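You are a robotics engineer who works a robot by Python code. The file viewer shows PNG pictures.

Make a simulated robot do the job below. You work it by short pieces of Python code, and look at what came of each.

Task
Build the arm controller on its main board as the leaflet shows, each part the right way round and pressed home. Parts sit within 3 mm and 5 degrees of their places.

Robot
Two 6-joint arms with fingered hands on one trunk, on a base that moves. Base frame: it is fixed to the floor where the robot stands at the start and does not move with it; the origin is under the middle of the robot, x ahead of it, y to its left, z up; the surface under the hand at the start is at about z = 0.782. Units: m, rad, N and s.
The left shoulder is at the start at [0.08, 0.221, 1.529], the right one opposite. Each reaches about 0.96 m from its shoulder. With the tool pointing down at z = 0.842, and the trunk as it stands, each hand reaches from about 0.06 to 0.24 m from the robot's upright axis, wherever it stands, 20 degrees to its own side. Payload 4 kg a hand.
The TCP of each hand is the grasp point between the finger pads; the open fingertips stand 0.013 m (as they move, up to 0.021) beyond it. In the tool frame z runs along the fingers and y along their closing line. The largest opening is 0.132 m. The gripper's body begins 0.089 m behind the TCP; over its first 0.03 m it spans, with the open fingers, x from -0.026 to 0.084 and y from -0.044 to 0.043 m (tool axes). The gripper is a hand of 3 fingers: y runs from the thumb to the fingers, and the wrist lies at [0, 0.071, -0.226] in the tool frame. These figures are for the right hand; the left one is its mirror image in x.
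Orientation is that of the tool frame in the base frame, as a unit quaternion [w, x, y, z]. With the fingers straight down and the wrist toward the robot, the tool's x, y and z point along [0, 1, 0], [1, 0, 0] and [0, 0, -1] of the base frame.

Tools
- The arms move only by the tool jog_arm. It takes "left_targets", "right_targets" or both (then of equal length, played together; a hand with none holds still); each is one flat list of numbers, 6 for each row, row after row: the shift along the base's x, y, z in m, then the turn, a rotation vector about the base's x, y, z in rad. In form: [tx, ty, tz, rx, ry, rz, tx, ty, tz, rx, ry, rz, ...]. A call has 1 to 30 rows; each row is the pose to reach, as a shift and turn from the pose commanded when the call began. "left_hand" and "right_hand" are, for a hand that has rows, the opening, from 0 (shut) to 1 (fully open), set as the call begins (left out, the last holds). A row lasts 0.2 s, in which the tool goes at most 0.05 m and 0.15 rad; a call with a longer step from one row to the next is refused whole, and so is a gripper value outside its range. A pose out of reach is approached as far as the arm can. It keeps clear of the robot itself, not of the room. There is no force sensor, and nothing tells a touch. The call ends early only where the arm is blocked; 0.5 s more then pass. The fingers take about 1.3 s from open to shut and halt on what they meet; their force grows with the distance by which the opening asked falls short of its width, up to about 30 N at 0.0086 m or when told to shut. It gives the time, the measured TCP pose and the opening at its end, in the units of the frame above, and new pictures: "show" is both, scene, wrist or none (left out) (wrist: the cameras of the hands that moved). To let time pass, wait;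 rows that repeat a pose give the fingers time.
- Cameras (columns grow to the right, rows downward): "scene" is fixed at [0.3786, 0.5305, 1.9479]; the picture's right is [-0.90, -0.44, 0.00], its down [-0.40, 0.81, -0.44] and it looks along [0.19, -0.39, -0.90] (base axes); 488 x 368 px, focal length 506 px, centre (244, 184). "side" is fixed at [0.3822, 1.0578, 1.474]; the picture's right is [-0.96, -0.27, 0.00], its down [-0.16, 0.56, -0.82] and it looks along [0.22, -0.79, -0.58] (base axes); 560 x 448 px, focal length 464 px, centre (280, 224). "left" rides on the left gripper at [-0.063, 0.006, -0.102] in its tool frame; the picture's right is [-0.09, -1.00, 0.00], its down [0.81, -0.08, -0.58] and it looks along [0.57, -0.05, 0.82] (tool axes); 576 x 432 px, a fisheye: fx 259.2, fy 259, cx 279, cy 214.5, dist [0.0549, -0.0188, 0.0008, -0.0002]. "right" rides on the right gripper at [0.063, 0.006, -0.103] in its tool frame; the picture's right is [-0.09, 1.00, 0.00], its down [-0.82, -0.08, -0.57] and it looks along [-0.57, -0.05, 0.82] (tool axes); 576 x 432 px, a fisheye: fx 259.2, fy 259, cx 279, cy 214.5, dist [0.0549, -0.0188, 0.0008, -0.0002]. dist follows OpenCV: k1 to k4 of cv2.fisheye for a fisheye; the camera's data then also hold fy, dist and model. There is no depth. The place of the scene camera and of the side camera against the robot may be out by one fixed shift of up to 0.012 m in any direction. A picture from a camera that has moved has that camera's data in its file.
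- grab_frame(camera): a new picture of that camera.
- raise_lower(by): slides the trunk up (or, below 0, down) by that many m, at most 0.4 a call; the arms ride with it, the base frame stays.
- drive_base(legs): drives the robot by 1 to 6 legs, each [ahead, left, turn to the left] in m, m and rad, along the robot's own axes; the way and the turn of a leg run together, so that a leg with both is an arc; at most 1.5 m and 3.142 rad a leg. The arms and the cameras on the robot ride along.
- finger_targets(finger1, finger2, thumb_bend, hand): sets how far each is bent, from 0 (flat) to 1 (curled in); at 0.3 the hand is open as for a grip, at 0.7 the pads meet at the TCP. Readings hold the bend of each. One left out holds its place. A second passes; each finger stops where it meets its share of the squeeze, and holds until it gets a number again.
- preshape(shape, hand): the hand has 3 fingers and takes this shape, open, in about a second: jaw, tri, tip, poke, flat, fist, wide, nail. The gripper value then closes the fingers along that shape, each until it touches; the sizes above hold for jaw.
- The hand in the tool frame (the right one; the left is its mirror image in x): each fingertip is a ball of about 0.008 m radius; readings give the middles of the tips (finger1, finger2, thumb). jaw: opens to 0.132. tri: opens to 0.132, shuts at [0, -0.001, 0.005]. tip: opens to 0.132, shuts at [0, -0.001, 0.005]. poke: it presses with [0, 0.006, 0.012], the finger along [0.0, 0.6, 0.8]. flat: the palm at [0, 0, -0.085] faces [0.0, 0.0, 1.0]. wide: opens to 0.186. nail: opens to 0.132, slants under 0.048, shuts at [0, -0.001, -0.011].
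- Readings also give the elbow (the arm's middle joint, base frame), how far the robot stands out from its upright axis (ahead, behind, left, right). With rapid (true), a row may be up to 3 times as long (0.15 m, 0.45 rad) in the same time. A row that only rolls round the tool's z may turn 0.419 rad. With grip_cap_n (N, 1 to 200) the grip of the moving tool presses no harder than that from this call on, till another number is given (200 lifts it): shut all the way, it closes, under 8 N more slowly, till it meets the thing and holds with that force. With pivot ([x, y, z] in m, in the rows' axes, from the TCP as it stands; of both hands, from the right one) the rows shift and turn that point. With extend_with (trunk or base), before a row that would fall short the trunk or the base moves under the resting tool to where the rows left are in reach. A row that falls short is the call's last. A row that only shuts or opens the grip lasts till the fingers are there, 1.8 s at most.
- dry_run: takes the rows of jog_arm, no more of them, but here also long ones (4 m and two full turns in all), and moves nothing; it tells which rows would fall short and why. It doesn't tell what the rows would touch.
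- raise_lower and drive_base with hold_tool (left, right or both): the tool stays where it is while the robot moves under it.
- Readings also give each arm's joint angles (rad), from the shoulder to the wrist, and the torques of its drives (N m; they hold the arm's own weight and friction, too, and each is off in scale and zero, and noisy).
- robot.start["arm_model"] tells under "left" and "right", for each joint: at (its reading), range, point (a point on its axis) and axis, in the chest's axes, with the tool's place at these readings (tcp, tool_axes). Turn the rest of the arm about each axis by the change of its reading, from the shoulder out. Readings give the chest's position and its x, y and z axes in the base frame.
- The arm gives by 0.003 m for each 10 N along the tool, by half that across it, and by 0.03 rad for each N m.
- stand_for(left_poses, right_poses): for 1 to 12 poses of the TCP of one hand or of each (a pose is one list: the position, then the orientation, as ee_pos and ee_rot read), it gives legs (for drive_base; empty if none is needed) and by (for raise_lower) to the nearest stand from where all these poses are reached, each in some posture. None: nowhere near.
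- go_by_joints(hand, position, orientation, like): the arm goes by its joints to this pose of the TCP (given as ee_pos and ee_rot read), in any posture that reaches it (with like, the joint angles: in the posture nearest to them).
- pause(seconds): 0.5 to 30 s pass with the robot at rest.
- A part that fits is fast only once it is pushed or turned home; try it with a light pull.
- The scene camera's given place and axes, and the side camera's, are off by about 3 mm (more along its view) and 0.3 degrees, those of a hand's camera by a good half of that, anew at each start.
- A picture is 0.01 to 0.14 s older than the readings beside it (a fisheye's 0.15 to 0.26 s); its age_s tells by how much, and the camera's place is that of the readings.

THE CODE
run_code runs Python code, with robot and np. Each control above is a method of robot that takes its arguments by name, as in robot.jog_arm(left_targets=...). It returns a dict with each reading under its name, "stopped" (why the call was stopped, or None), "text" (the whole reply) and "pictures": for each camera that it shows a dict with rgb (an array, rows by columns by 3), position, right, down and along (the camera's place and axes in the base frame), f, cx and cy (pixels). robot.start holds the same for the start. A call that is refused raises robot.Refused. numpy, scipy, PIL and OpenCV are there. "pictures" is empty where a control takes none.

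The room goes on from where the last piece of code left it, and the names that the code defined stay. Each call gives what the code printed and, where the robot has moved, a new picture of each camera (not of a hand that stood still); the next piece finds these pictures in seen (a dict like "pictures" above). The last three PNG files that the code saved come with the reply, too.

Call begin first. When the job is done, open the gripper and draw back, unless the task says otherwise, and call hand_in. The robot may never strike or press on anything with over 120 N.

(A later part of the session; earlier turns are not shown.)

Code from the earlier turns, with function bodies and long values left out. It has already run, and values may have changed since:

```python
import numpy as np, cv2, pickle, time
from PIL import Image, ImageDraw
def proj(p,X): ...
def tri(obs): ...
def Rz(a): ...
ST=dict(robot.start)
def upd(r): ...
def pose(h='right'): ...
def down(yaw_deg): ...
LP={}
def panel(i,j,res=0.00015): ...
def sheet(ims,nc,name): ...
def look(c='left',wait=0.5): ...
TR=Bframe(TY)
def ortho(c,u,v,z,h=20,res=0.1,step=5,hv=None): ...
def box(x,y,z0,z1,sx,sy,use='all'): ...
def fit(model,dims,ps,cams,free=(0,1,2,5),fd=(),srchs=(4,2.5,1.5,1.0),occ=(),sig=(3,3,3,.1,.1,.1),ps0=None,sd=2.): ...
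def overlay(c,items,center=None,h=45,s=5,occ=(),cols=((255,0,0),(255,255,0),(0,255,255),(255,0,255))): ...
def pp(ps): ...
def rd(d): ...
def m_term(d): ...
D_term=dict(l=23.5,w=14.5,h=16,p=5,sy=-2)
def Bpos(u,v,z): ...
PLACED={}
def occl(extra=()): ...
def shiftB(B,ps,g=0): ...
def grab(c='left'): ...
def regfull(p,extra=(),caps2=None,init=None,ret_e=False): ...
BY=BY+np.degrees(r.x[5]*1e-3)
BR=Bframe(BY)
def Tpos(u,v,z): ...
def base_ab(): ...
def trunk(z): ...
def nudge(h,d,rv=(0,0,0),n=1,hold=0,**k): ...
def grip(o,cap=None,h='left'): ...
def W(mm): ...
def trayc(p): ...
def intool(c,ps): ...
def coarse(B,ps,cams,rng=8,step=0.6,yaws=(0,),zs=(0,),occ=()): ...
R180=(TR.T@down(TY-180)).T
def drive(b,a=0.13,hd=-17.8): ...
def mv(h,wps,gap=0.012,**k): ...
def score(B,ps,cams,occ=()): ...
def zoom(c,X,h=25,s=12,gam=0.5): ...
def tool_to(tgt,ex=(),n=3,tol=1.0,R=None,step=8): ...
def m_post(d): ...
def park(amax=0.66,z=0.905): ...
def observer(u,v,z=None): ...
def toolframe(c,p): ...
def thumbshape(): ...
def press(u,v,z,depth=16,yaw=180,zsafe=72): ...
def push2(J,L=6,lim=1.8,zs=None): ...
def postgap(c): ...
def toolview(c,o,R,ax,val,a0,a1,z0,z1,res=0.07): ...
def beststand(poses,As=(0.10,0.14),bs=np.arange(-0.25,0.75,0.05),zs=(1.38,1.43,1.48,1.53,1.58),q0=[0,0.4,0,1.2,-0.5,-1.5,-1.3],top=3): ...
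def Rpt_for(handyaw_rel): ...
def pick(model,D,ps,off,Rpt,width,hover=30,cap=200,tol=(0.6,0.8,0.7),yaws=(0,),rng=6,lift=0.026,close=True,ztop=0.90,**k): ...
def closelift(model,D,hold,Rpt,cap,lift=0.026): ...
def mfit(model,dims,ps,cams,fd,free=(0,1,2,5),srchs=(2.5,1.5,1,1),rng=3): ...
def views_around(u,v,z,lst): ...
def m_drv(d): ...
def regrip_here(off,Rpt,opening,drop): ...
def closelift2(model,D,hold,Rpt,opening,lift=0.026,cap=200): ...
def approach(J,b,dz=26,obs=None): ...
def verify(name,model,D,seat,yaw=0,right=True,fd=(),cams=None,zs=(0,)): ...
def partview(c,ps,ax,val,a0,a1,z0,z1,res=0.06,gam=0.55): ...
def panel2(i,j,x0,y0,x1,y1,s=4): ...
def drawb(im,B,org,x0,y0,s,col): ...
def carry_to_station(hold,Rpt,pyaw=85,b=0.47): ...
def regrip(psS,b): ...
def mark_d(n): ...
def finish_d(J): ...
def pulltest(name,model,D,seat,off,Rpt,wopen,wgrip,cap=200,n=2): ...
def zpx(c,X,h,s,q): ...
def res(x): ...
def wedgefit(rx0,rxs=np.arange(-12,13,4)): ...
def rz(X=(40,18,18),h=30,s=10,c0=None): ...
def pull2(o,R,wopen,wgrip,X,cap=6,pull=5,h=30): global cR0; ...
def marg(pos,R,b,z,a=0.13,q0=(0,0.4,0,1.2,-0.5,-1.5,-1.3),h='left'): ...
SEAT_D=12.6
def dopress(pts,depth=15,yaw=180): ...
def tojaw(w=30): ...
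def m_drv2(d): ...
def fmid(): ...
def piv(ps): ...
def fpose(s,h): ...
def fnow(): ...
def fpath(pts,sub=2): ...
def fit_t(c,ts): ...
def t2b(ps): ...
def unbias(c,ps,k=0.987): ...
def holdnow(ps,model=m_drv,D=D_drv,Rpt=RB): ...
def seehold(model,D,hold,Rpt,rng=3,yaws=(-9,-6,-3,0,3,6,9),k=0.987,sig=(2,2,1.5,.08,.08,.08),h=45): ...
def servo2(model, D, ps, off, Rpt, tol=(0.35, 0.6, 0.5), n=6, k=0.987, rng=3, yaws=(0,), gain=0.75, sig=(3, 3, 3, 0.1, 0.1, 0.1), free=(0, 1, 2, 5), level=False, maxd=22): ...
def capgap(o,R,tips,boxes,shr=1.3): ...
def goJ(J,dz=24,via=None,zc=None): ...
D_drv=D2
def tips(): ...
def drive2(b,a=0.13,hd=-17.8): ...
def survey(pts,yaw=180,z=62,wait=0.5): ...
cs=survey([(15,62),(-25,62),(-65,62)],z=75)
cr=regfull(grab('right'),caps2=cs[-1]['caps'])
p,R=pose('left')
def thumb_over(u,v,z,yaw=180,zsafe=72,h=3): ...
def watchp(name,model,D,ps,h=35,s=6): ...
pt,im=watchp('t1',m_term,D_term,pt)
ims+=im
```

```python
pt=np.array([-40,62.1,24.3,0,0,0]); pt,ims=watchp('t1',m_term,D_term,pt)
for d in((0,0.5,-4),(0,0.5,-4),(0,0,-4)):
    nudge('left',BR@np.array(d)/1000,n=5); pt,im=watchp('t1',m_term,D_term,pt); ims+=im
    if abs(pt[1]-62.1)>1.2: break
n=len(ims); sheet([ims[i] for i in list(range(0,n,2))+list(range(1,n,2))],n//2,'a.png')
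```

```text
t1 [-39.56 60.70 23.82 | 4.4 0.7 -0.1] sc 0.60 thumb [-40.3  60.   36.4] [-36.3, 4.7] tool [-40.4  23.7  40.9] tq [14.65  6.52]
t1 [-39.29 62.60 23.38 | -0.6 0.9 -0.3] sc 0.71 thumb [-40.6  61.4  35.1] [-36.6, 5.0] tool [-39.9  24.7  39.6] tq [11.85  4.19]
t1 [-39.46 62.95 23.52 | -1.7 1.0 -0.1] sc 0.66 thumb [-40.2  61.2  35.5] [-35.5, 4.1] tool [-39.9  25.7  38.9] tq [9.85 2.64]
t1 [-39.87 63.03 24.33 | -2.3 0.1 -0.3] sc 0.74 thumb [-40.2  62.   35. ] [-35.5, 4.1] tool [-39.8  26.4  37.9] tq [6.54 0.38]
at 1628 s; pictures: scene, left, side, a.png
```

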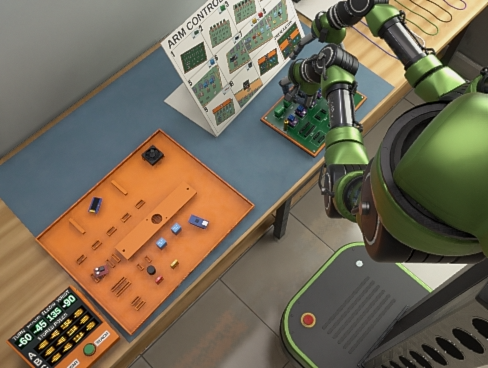

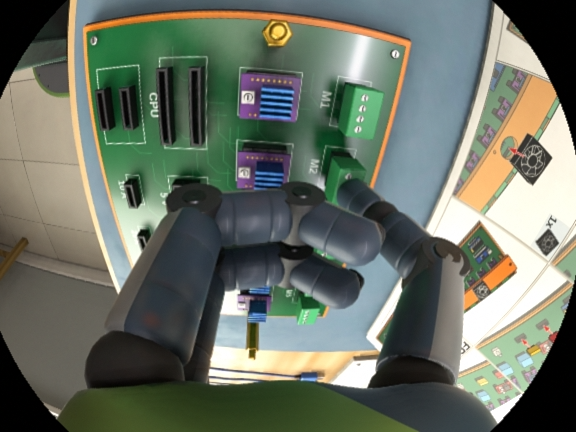

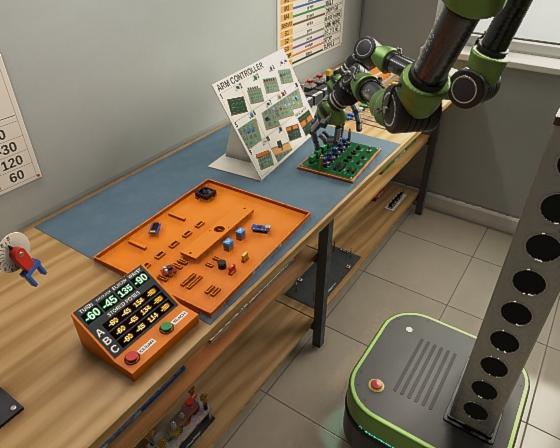

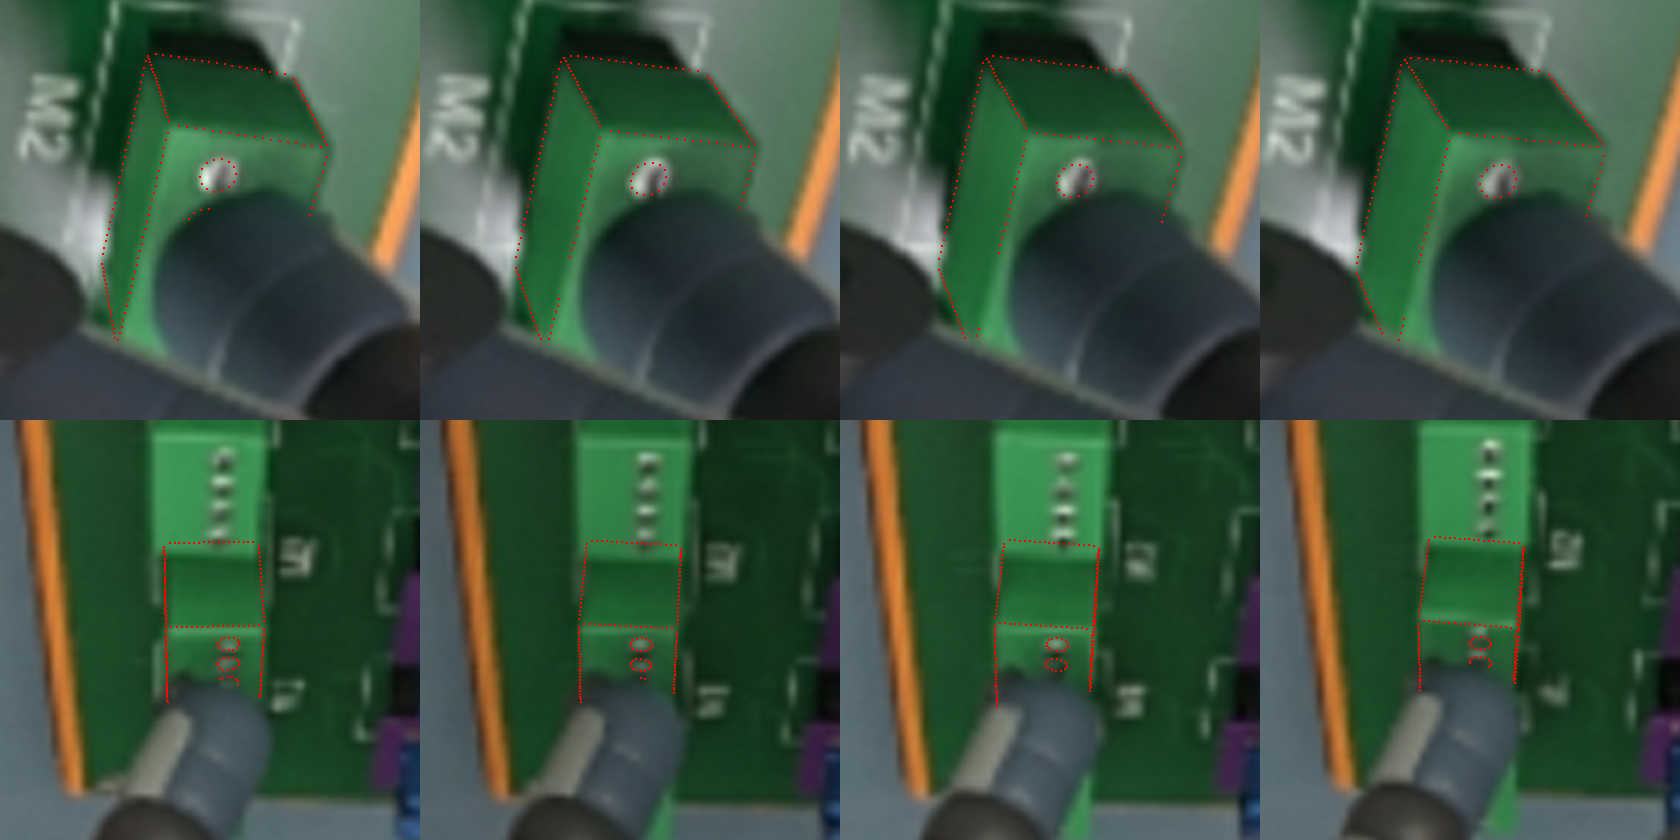

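```python
nudge('left',BR@np.array([0,-2,-2])/1000,n=4,hold=2); pt,ims=watchp('t1',m_term,D_term,pt)
nudge('left',BR@np.array([0,2.5,14])/1000,n=8); pt,im=watchp('t1',m_term,D_term,pt); ims+=im
nudge('left',BR@np.array([0,1,10])/1000,n=4); nudge('left',[0,0,0.02],n=2)
tojaw(70)
cs=survey([(15,62),(-25,62),(-65,62)],z=75); cr=regfull(grab('right'),caps2=cs[-1]['caps']); cs.append(cr)
for k in range(4):
    ps,_=verify('t%d'%k,m_term,D_term,24.1,cams=cs)
for k in range(3):
    ps,_=verify('d%d'%k,m_drv,D_drv,SEAT_D,cams=cs)
sheet([overlay(c,[(m_term(D_term),np.array([u,62.1,24.1,0,0,0])) for u in(-80,-40,0,40)],center=np.array([-30,62,15.]),h=75,s=4,cols=((255,0,0),)) for c in cs],2,'a.png')
```

```text
t1 [-39.92 62.99 24.29 | -2.1 -0.3 -0.1] sc 0.72 thumb [-40.8  62.6  34.7] [-36.8, 4.3] tool [-39.8  25.6  37.6] tq [ 5.64 -0.73]
t1 [-40.00 62.08 24.30 | -0.1 -0.3 -0.1] sc 0.67 thumb [-40.1  61.1  34.9] [-36.8, 5.4] tool [-39.8  24.3  40.1] tq [14.62  6.68]
VERIFY t0 off [0.23 0.11 -0.54 | -0.1 0.2 -0.0] {'n': 541, 'inl': 0.86, 'med': 0.21} sc 0.75 
VERIFY t1 off [0.43 0.17 0.28 | -0.8 -0.4 -0.2] {'n': 728, 'inl': 0.77, 'med': 0.25} sc 0.70 
VERIFY t2 off [0.18 0.03 0.14 | -0.1 -1.5 -0.4] {'n': 774, 'inl': 0.85, 'med': 0.23} sc 0.73 
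VERIFY t3 off [0.04 -0.06 0.17 | -0.3 -1.4 1.0] {'n': 748, 'inl': 0.86, 'med': 0.2} sc 0.76 
VERIFY d0 off [0.09 0.05 0.21 | 0.1 0.3 0.5] {'n': 1121, 'inl': 0.76, 'med': 0.23} sc 0.68 
VERIFY d1 off [0.13 0.05 0.06 | 0.6 0.2 0.2] {'n': 1355, 'inl': 0.76, 'med': 0.23} sc 0.69 
VERIFY d2 off [0.13 0.03 0.14 | 1.3 -0.1 -0.8] {'n': 1328, 'inl': 0.7, 'med': 0.24} sc 0.63
at 1644 s; pictures: scene, left, side, a.png
```

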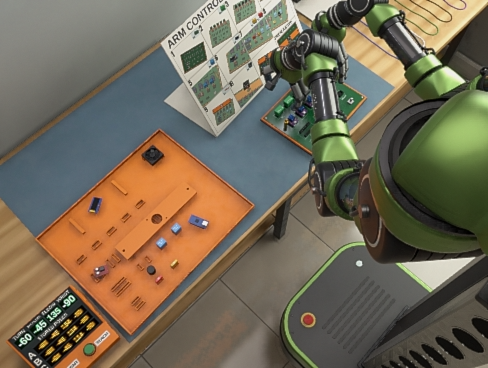

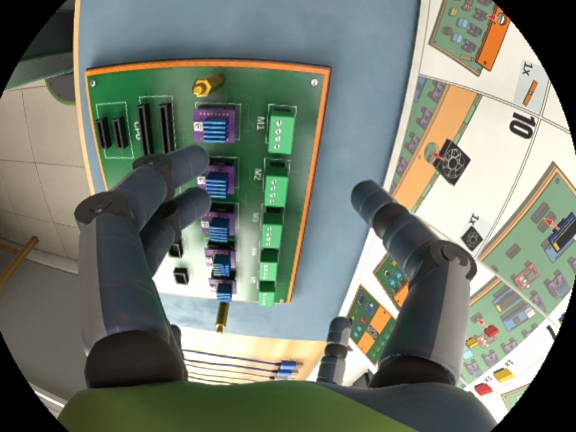

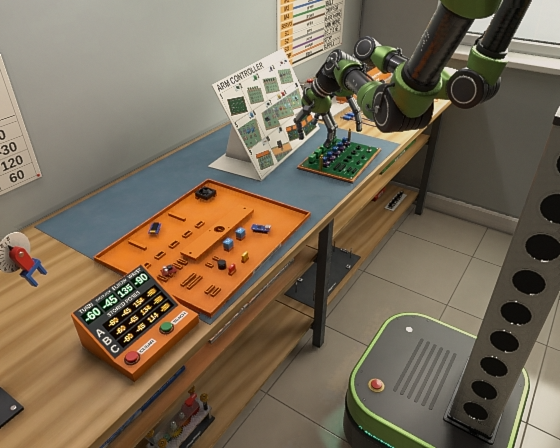

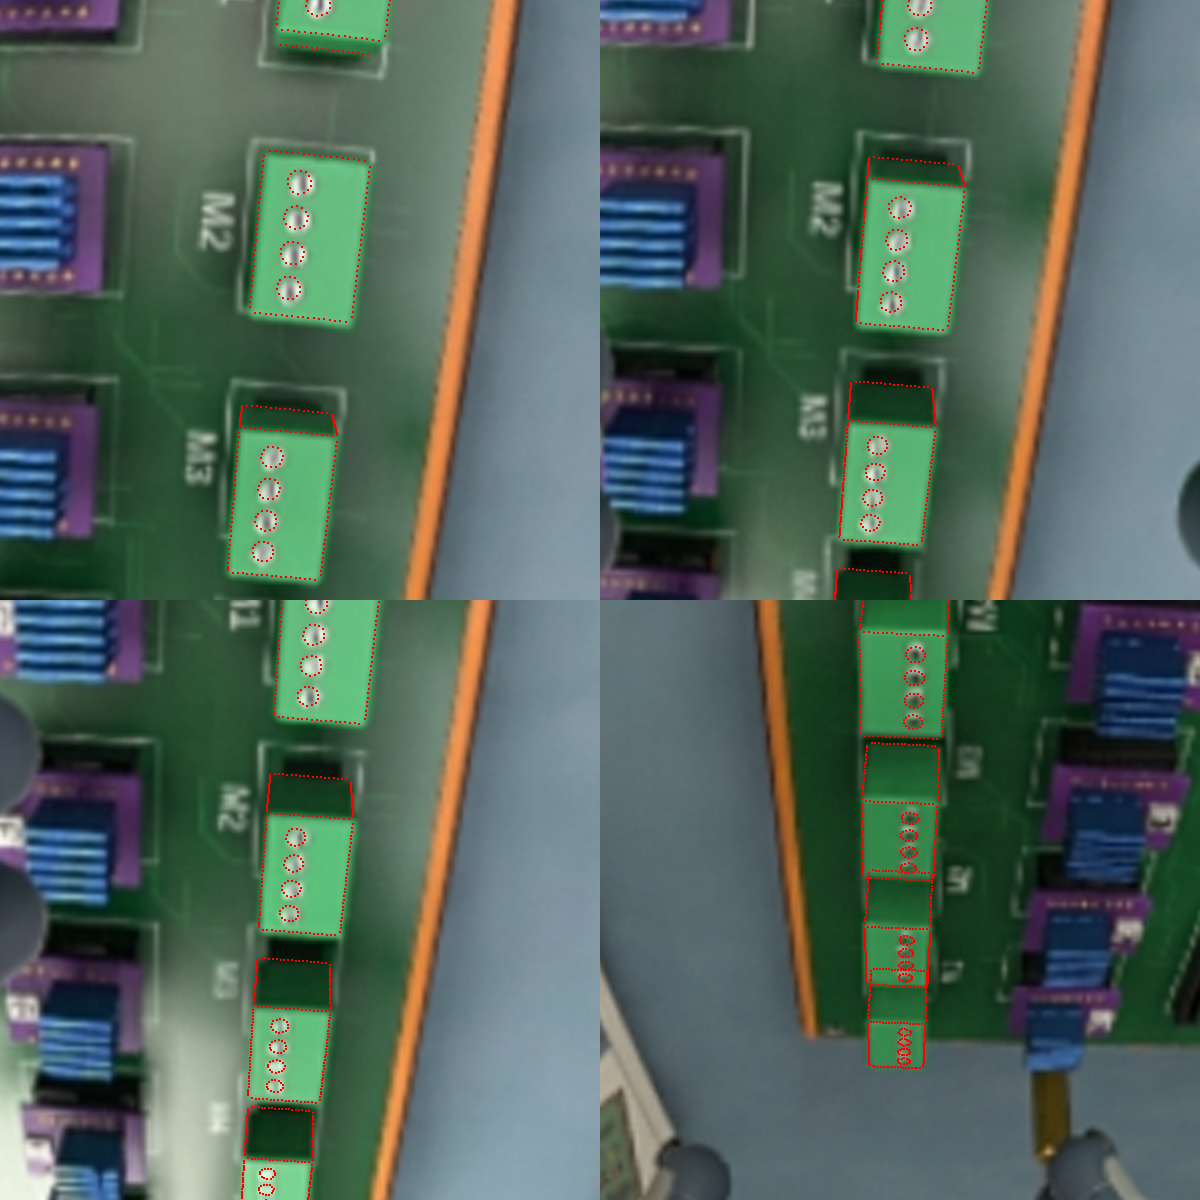

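```python
R=R180.T; ims=[]
def tpull(u):
    o=np.array([u+0.4,62.1,25.0]); im=pull2(o,R,21,10,(u,62,18),h=22,pull=3.5,cap=4)
    ps,cams=verify('t%d'%((u+80)//40),m_term,D_term,24.1,zs=(0,3)); return im
ims+=tpull(-40)
park(); drive(0.02); observer(80,62)
ims+=tpull(40); ims+=tpull(80)
sheet([ims[i] for i in(0,2,4,1,3,5)],3,'a.png')
```

```text
pull: width 0.0142 0.0139 hand rose 4.0 of 3.5 dtorque [2.2 1.5]
VERIFY t1 off [0.17 0.26 0.24 | -0.8 -0.4 -0.6] {'n': 373, 'inl': 0.76, 'med': 0.29} sc 0.65 
base [  0.128   0.023 -17.876] None
pull: width 0.013 0.0137 hand rose 2.3 of 3.5 dtorque [2.5 2.2]
VERIFY t3 off [0.40 0.44 -0.34 | 0.1 1.4 0.2] {'n': 317, 'inl': 0.76, 'med': 0.27} sc 0.62 
pull: width 0.0126 0.012 hand rose 2.5 of 3.5 dtorque [2.1 1.6]
VERIFY t4 off [0.39 0.54 0.44 | -1.4 -0.2 -0.2] {'n': 439, 'inl': 0.81, 'med': 0.18} sc 0.72
at 1704 s; pictures: scene, right, left, side, a.png
```

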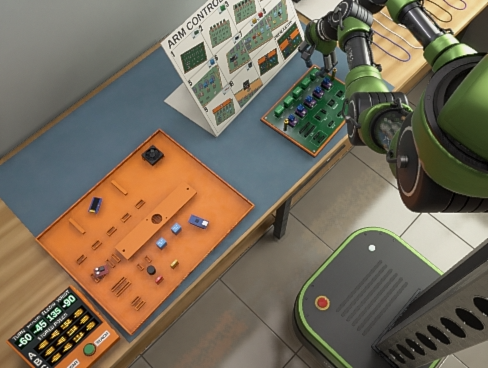

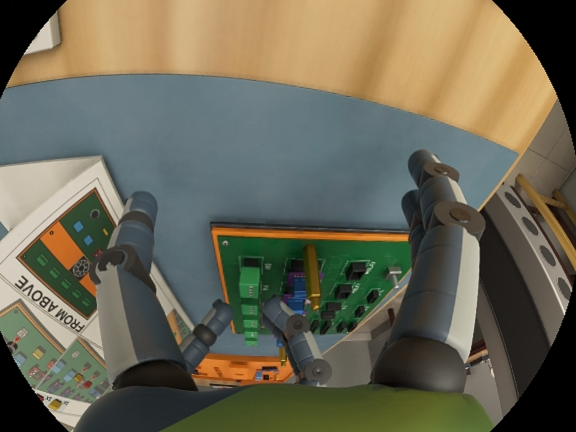

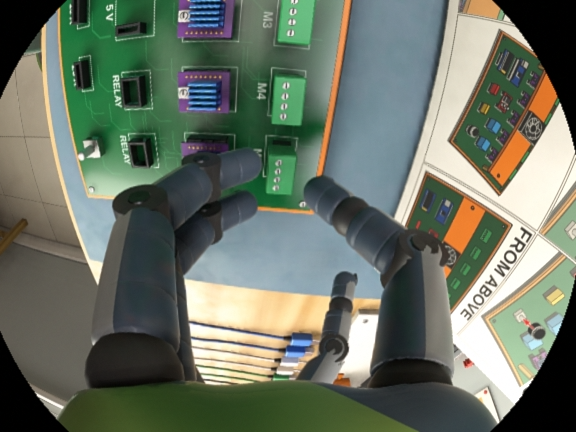

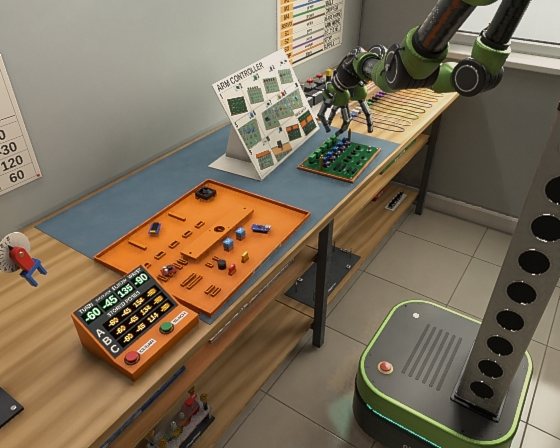

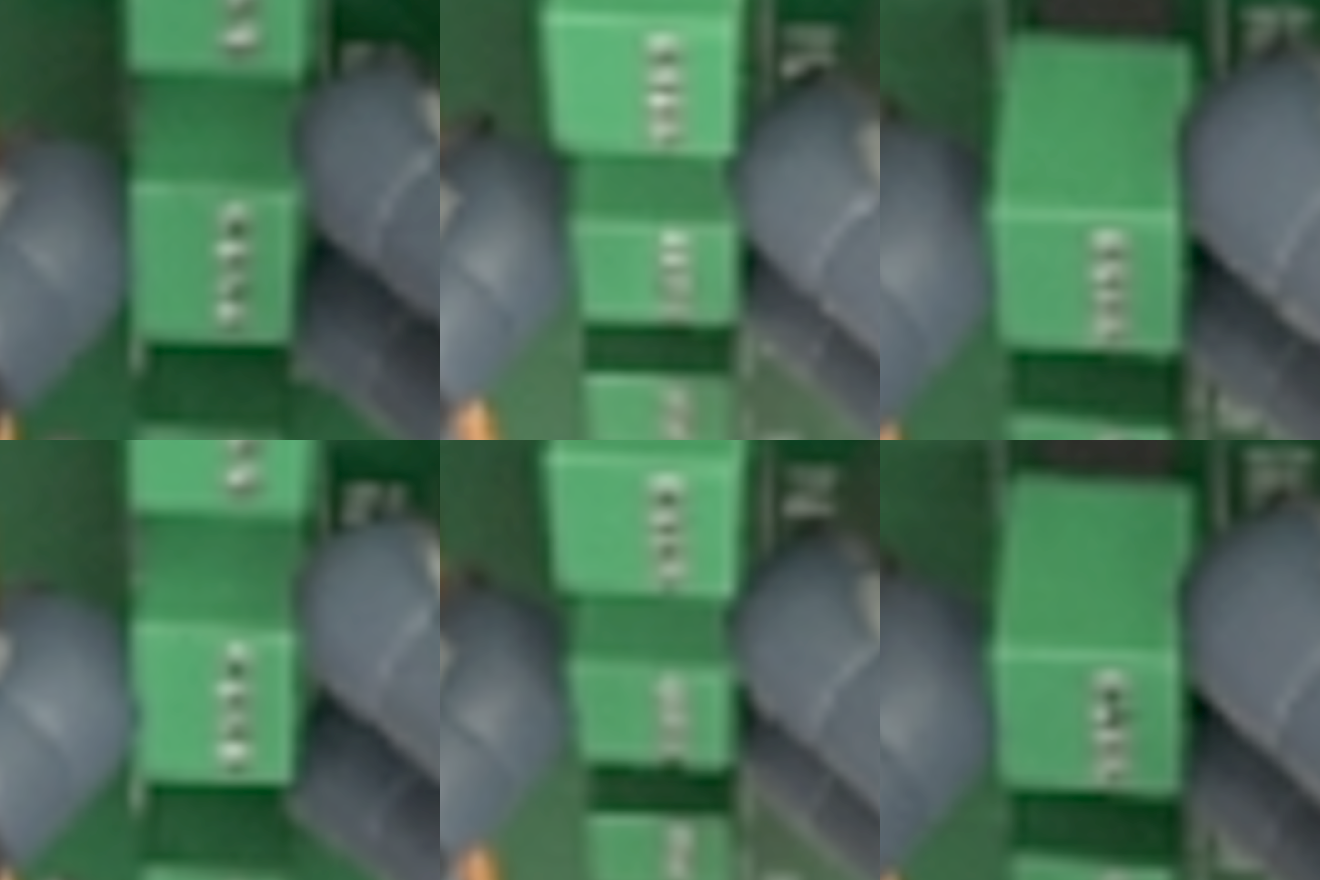

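```python
park(); mv('left',[(Tpos(250,-100,120),down(-130))],hand=W(60)); trunk(1.53)
cs=[]
for yaw,d in((-130,0.02),(-87,0.02),(-87,0.06),(-87,-0.02)):
    R=down(yaw); mv('left',[(Tpos(88,-96,52)+R@[d-0.02,0,0],R)]); cs.append(trayc(look()))
sheet([zoom(c,np.array([88,-96,10.]),60,5,0.7) for c in cs],2,'a.png')
Image.fromarray(ortho(cs[2],88,-96,9.7,h=32,res=0.07)).save('b.png')
try: Image.fromarray(panel(0,3) if not isinstance(panel(0,3),type(None)) else np.zeros((4,4,3),np.uint8)).save('c.png')
except Exception as e: print(e)
```

```text
(0, 3)
at 1721 s; pictures: scene, right, left, side, a.png, b.png
```

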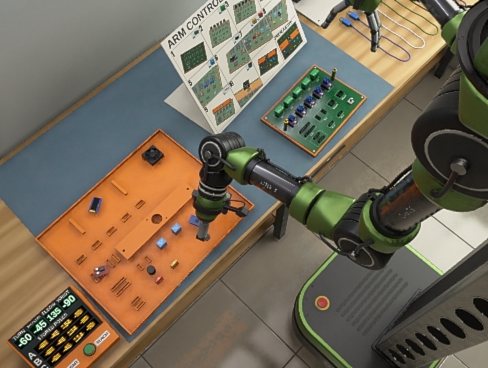

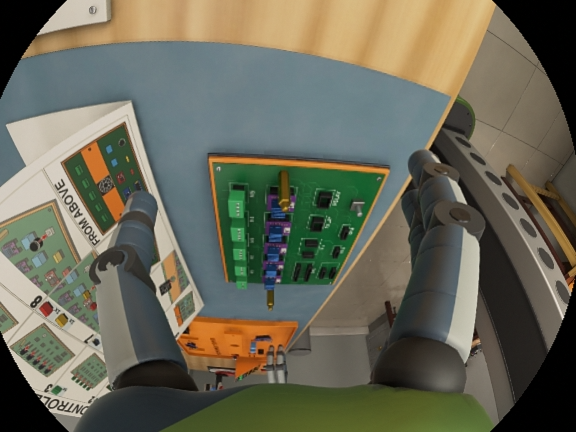

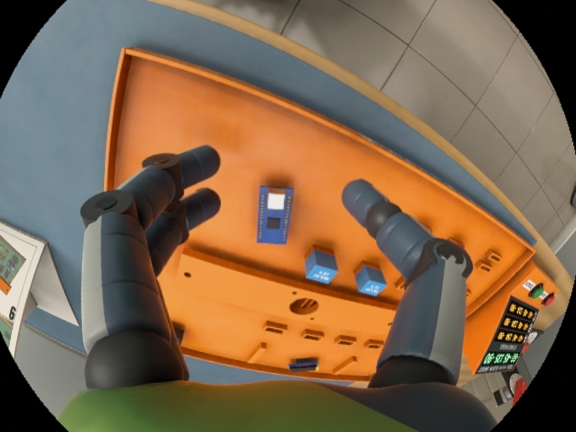

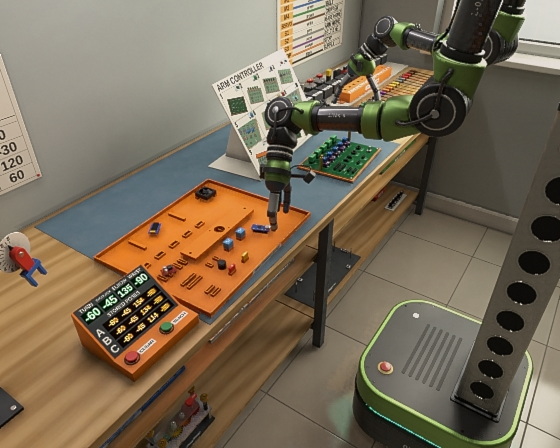

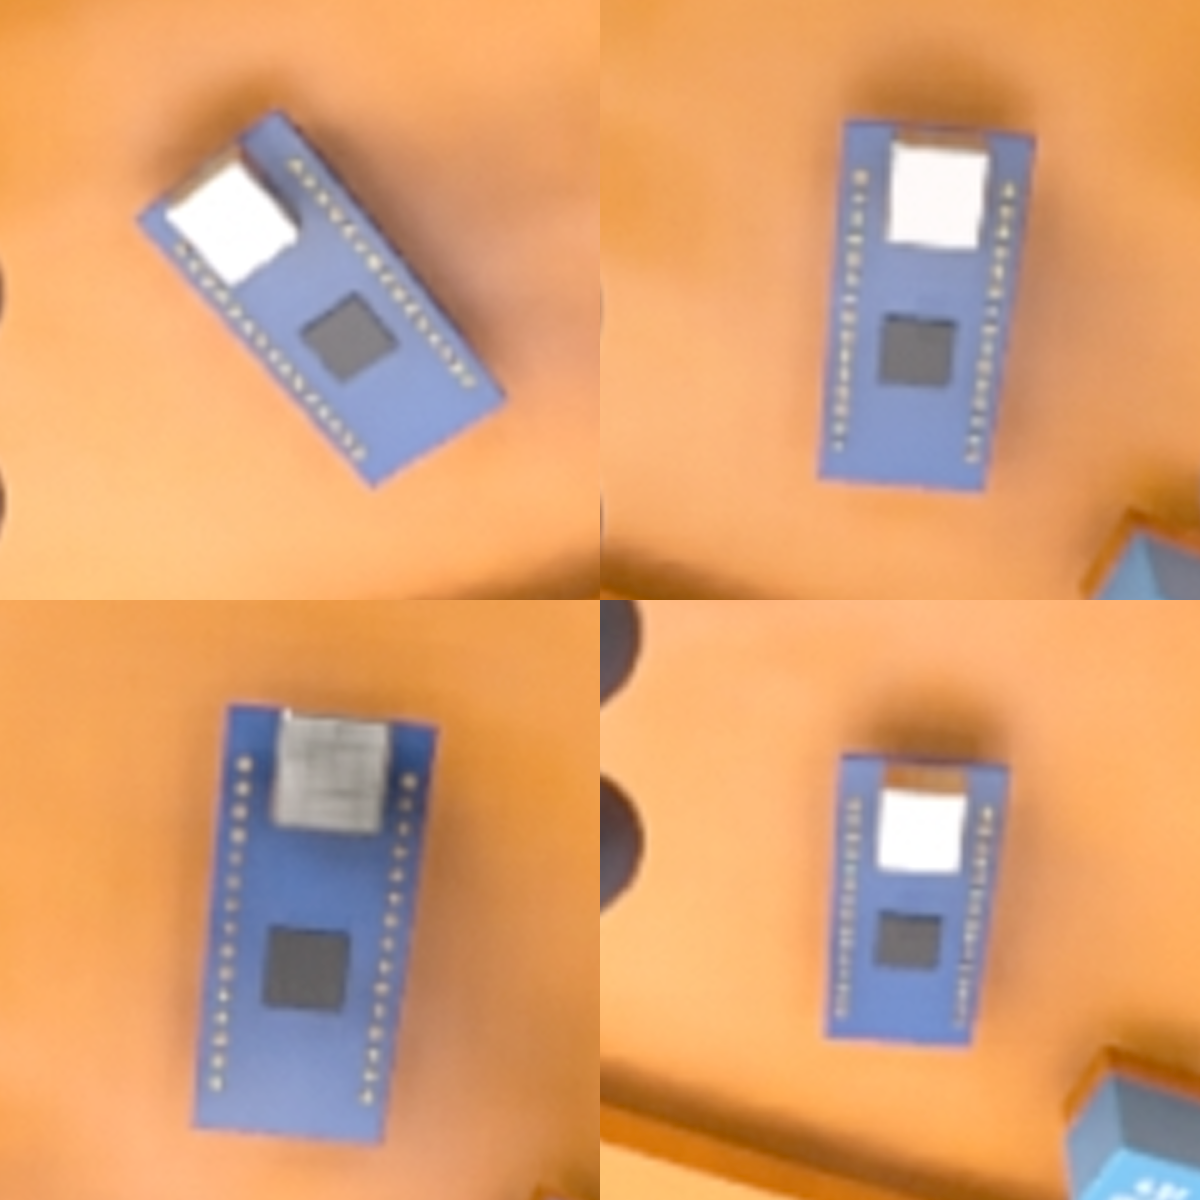

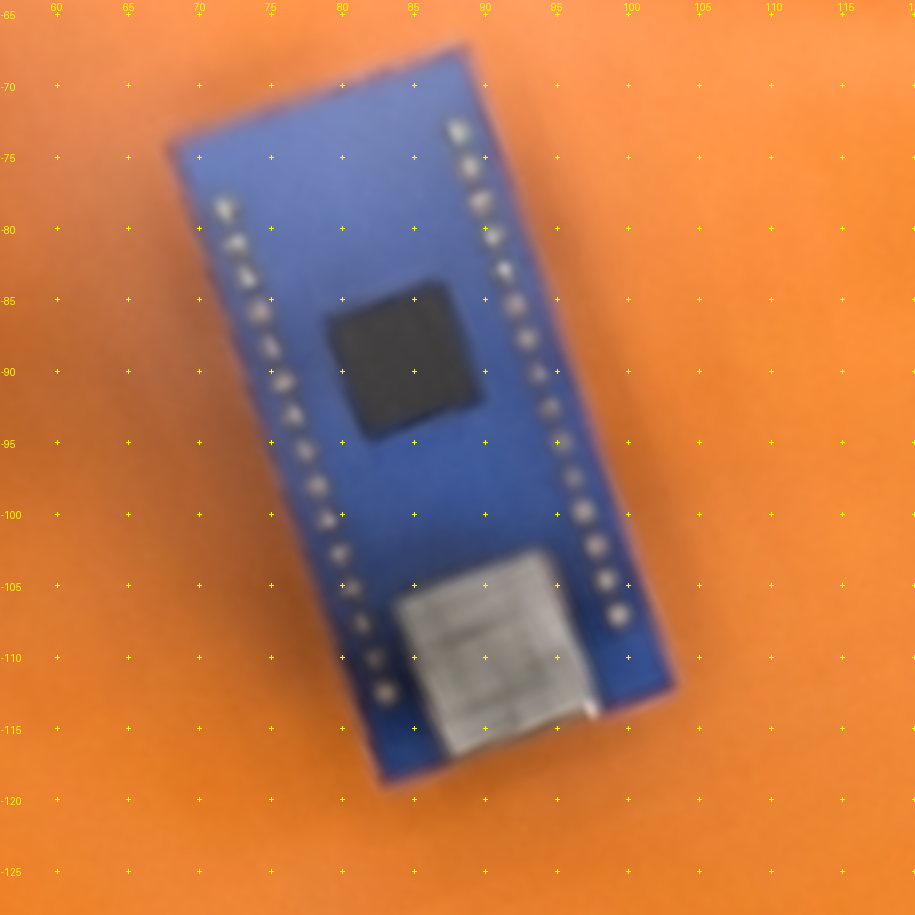

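```python
def m_cpu(d):
    return [box(0,0,-1.6,0,d['l'],d['w']),box(d['ux'],0,0,d['uh'],d['ul'],d['uw'],'nobot'),box(d['cx'],0,0,1.0,d['cl'],d['cl'],'top'),
            box(0,-8.6,-10.5,-1.6,38.2,2.6,'notop'),box(0,8.6,-10.5,-1.6,38.2,2.6,'notop')]
D_cpu=dict(l=47.7,w=21.9,ux=-18.3,uh=4.5,ul=11,uw=11,cx=4.2,cl=8.9)
g=np.array([85.6,-93.2,9.7,0,0,np.radians(108.4)]); qs=[]
for c in cs:
    p=coarse(m_cpu(D_cpu),g,[c],4,0.5); q,d,inf=fit(m_cpu,D_cpu,p,[c],fd=('w','ux','uh','ul','uw','cx','cl'),sig=(3,3,3,.1,.1,.1),srchs=(2,1.3,1,1)); qs.append((q,d)); print(pp(q),rd(d),inf)
print(tri([(c,proj(c,q[:3])) for c,(q,d) in zip(cs[1:],qs[1:])]))
sheet([overlay(c,[(m_cpu(d),q)],h=55,s=5) for c,(q,d) in zip(cs,qs)],2,'a.png')
print(type(LP), list(LP.keys()) if isinstance(LP,dict) else len(LP))
```

```text
[85.29 -93.80 10.91 | 0.0 0.0 108.6] {'l': 47.7, 'w': 21.45, 'ux': -17.5, 'uh': 6.54, 'ul': 11.3, 'uw': 10.3, 'cx': 3.97, 'cl': 9.44} {'n': 372, 'inl': 0.85, 'med': 0.17}
[84.92 -94.89 10.13 | 0.0 0.0 108.3] {'l': 47.7, 'w': 21.96, 'ux': -16.86, 'uh': 4.89, 'ul': 11.12, 'uw': 10.15, 'cx': 4.07, 'cl': 9.17} {'n': 336, 'inl': 0.92, 'med': 0.13}
[85.54 -93.03 9.38 | 0.0 0.0 108.3] {'l': 47.7, 'w': 21.94, 'ux': -17.71, 'uh': 5.17, 'ul': 11.14, 'uw': 10.69, 'cx': 3.9, 'cl': 9.19} {'n': 310, 'inl': 0.93, 'med': 0.11}
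[85.39 -93.50 8.63 | 0.0 0.0 108.4] {'l': 47.7, 'w': 22.2, 'ux': -16.67, 'uh': 5.18, 'ul': 11.64, 'uw': 10.46, 'cx': 3.94, 'cl': 9.42} {'n': 283, 'inl': 0.92, 'med': 0.16}
(array([ 84.9527, -93.1507,   7.5588]), [[-1.3, 0.7], [0.9, -0.4], [0.4, -0.3]])
<class 'dict'> [(0, 1), (0, 0), (1, 0), (2, 0), (3, 0), (3, 1), (2, 1), (1, 1), (0, 2), (1, 2), (2, 2), (3, 2)]
at 1721 s; pictures: a.png
```

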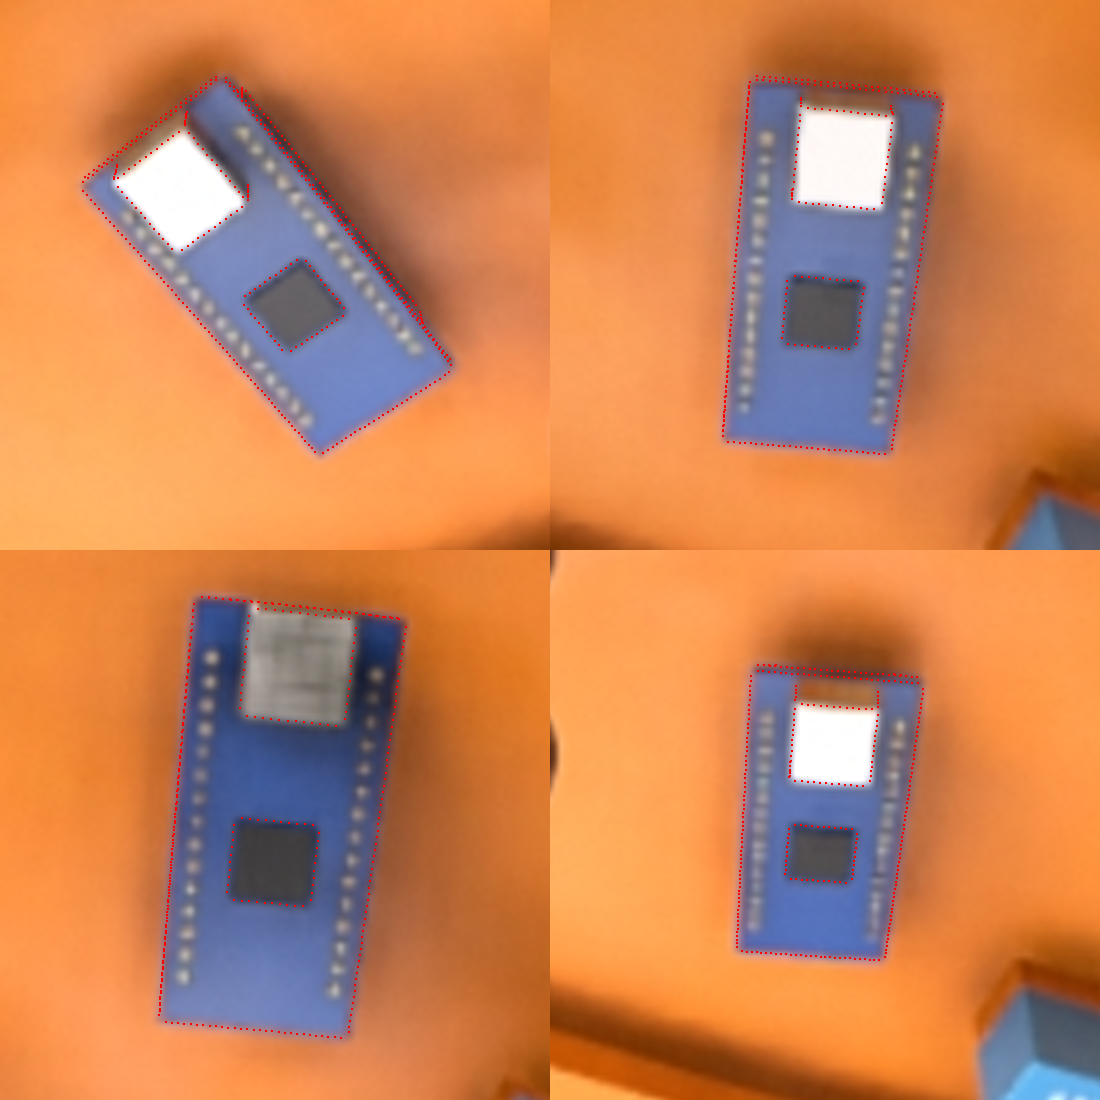

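```python
D_cpu=dict(l=47.8,w=22.0,ux=-17.1,uh=5.1,ul=11.3,uw=10.4,cx=4.0,cl=9.2)
a=panel(3,0); b=panel(3,2); print(type(a))
def arr(x): return np.array(x)
sheet([arr(a),arr(b)],2,'a.png')
```

```text
<class 'numpy.ndarray'>
at 1721 s; pictures: a.png
```

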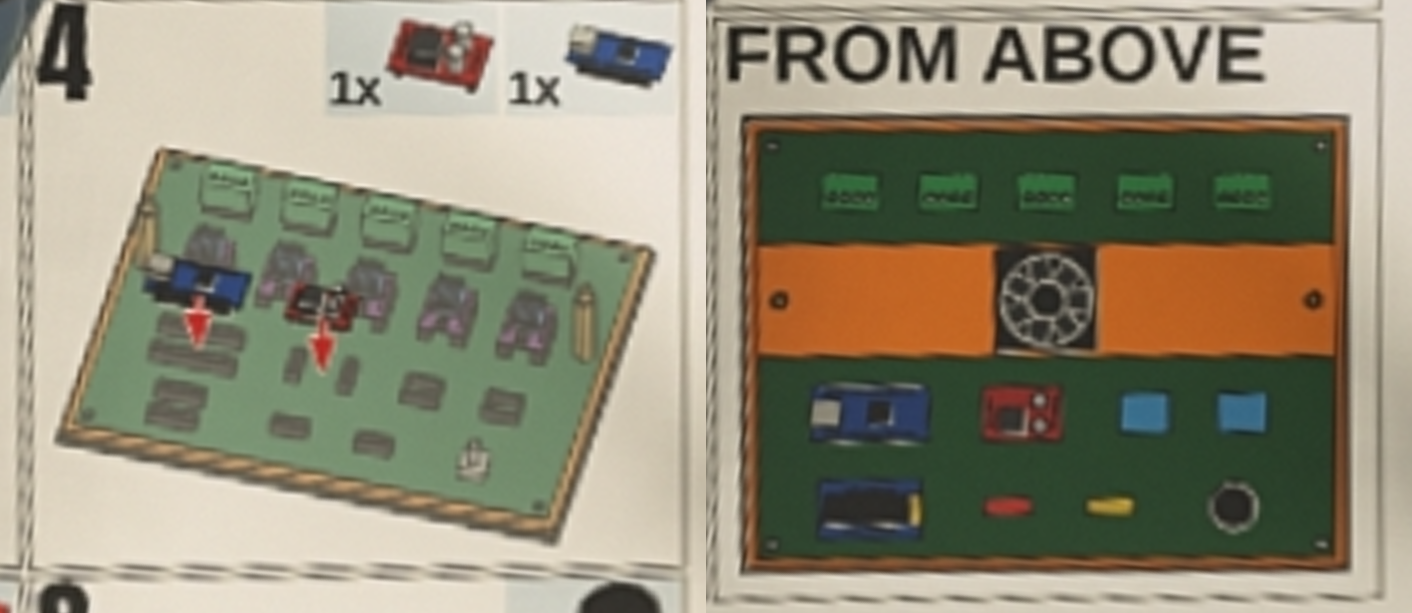

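```python
def Rtilt(deg): c_,s_=np.cos(np.radians(deg)),np.sin(np.radians(deg)); return np.array([[1,0,0],[0,-c_,s_],[0,-s_,-c_]])
RP=Rtilt(3); offP=np.array([-0.4,-0.5,7.5])
ps=np.array([85.2,-93.5,9.5,0,0,np.radians(108.4)])
R=TR@Rz(ps[5])@RP.T; tcp=Tpos(*ps[:3])-R@offP/1000
print(marg(tcp,R,base_ab()[1],1.53))
mv('left',[(tcp+[0,0,0.04],R),(tcp+[0,0,0.02],R)],hand=W(30),step=0.015)
hold,im0,ps=servo2(m_cpu,D_cpu,ps,offP+[0,0,14],RP,tol=(1,0.6,2),k=1,rng=4)
hold,im,ps=servo2(m_cpu,D_cpu,ps,offP,RP,k=1,tol=(1,0.5,0.6)); print(hold[0],tips(),ST['left_joint torques'])
def feel(model,D,ps,n=3,step=1.0):
    for i in range(n):
        nudge('left',[0,0,-step/1000]); c=trayc(look()); q,_,inf=fit(model,D,ps,[c],sig=(3,3,3,.1,.1,.1),srchs=(2,1.3,1)); o,R=toolframe(c,c['raw']); h_=intool(c,q)
        print('  hold',h_[0].round(2),'tool z %.1f'%o[2],'part z %.1f'%q[2],'tq',np.array(ST['left_joint torques'])[[1,3]],tips())
    return h_,q
hold,ps=feel(m_cpu,D_cpu,ps,3)
sheet([im0,im],2,'a.png')
```

```text
(0.56, array([ 0.15,  0.19,  0.  ,  1.08, -0.63, -1.45, -1.22]))
servo 1 [85.11 -93.55 9.29 | 0.0 0.0 108.6] err [-0.48  0.08  0.28] [-0.   0.1  0.1] {'n': 278, 'inl': 0.86, 'med': 0.19}
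not converged
servo 5 [85.37 -94.27 8.35 | 0.0 0.0 108.3] err [-0.11 -0.53 -0.56] [ 0.3  0.2 -0.1] {'n': 276, 'inl': 0.78, 'med': 0.21}
[-0.4708 -1.0379  6.9369] [[22.3, 4.1], [23.3, 4.9], [-24.1, 4.1]] [0.22, 11.64, -0.84, 6.53, -0.45, -0.26, -0.03]
  hold [-0.23 -0.92  6.91] tool z 15.2 part z 8.2 tq [10.5   5.93] [[22.3, 4.1], [23.3, 4.9], [-24.1, 4.1]]
  hold [-0.12 -0.79  6.94] tool z 14.7 part z 7.7 tq [9.56 4.92] [[22.3, 4.1], [23.3, 4.9], [-23.6, 3.7]]
  hold [-0.09 -1.09  6.72] tool z 15.0 part z 8.2 tq [9.78 4.69] [[22.3, 4.1], [23.3, 4.9], [-23.6, 3.7]]
at 1734 s; pictures: scene, left, side, a.png
```

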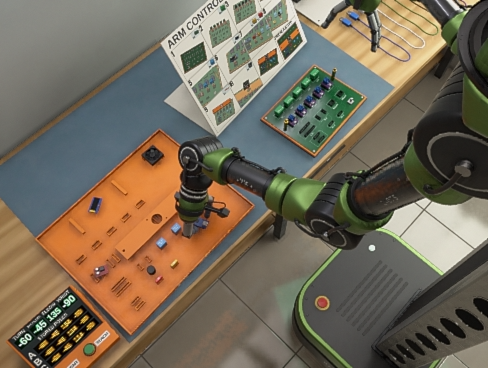

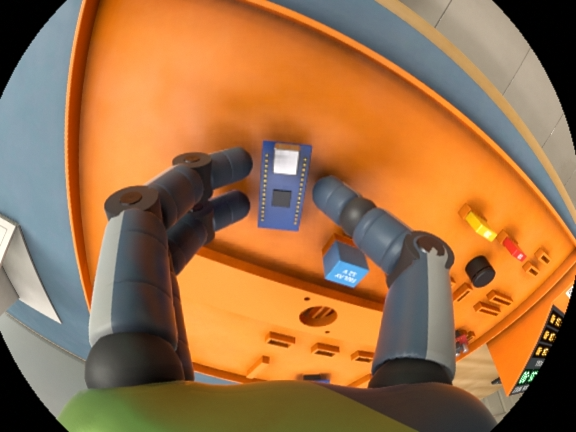

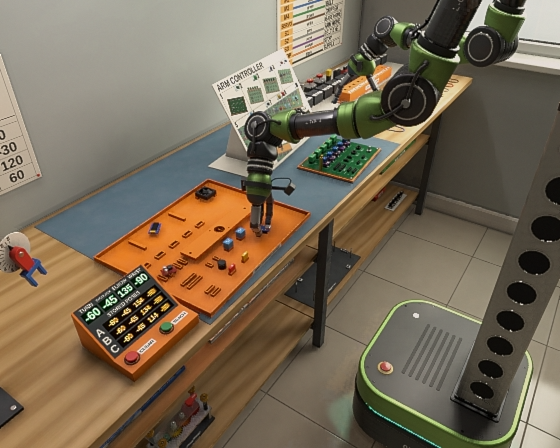

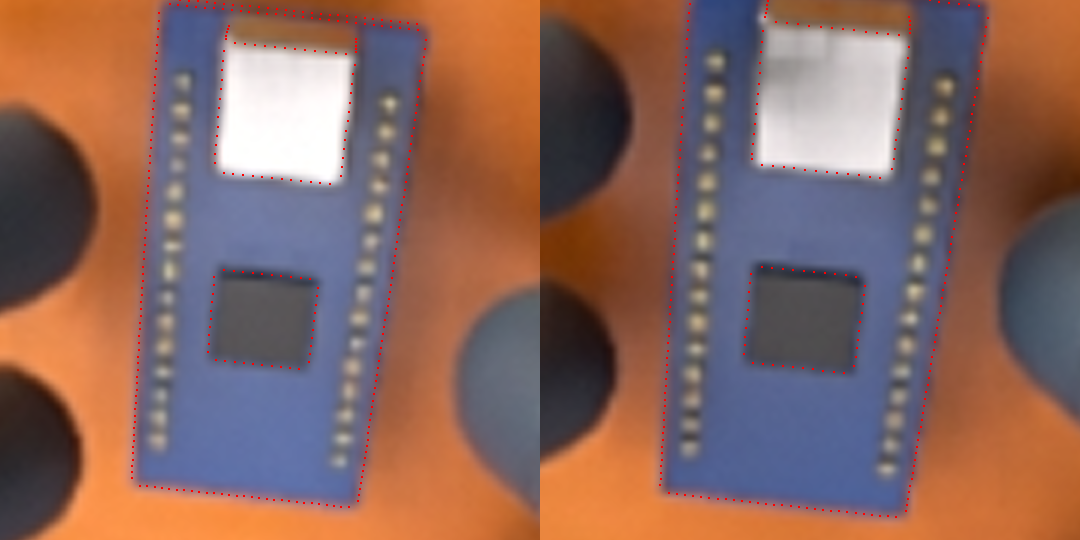

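```python
nudge('left',[0,0,0.002],n=2)
grip(W(14),6); upd(robot.pause(seconds=1.5)); print(ST['left_grip_width'],tips())
nudge('left',[0,0,0.010],n=5); ims=[]
for i in range(3):
    hold,im,q,inf=seehold(m_cpu,D_cpu,hold,RP,k=1,yaws=(-3,0,3),h=60); ims.append(im); upd(robot.pause(seconds=4))
sheet(ims,3,'a.png'); print(hold[0])
```

```text
0.0202 [[17.1, 5.3], [16.2, 5.2], [-17.5, 3.9]]
held [84.86 -92.40 17.61 | 2.6 -0.6 107.9] [-0.08 1.07 -6.71 | 2.7 -0.9 -0.5] {'n': 216, 'inl': 0.73, 'med': 0.22, 'sc': 0.71} 0.0202 [[-12.3, 17.1, 5.3], [11.5, 16.2, 5.2], [0.6, -17.5, 3.9]]
held [84.31 -92.45 17.49 | -0.2 -1.3 107.8] [-0.04 1.71 -6.83 | -0.1 -1.6 -0.5] {'n': 222, 'inl': 0.74, 'med': 0.24, 'sc': 0.72} 0.0197 [[-12.1, 15.4, 5.2], [12.9, 15.9, 3.7], [1.0, -19.1, 4.5]]
held [84.35 -92.32 17.44 | -0.5 -0.6 107.3] [0.06 1.64 -6.88 | -0.4 -0.8 -1.1] {'n': 219, 'inl': 0.77, 'med': 0.23, 'sc': 0.73} 0.0198 [[-12.1, 15.4, 5.2], [12.2, 15.9, 4.8], [1.0, -19.1, 4.5]]
[ 0.0551 -1.9946  6.7842]
at 1752 s; pictures: scene, left, side, a.png
```

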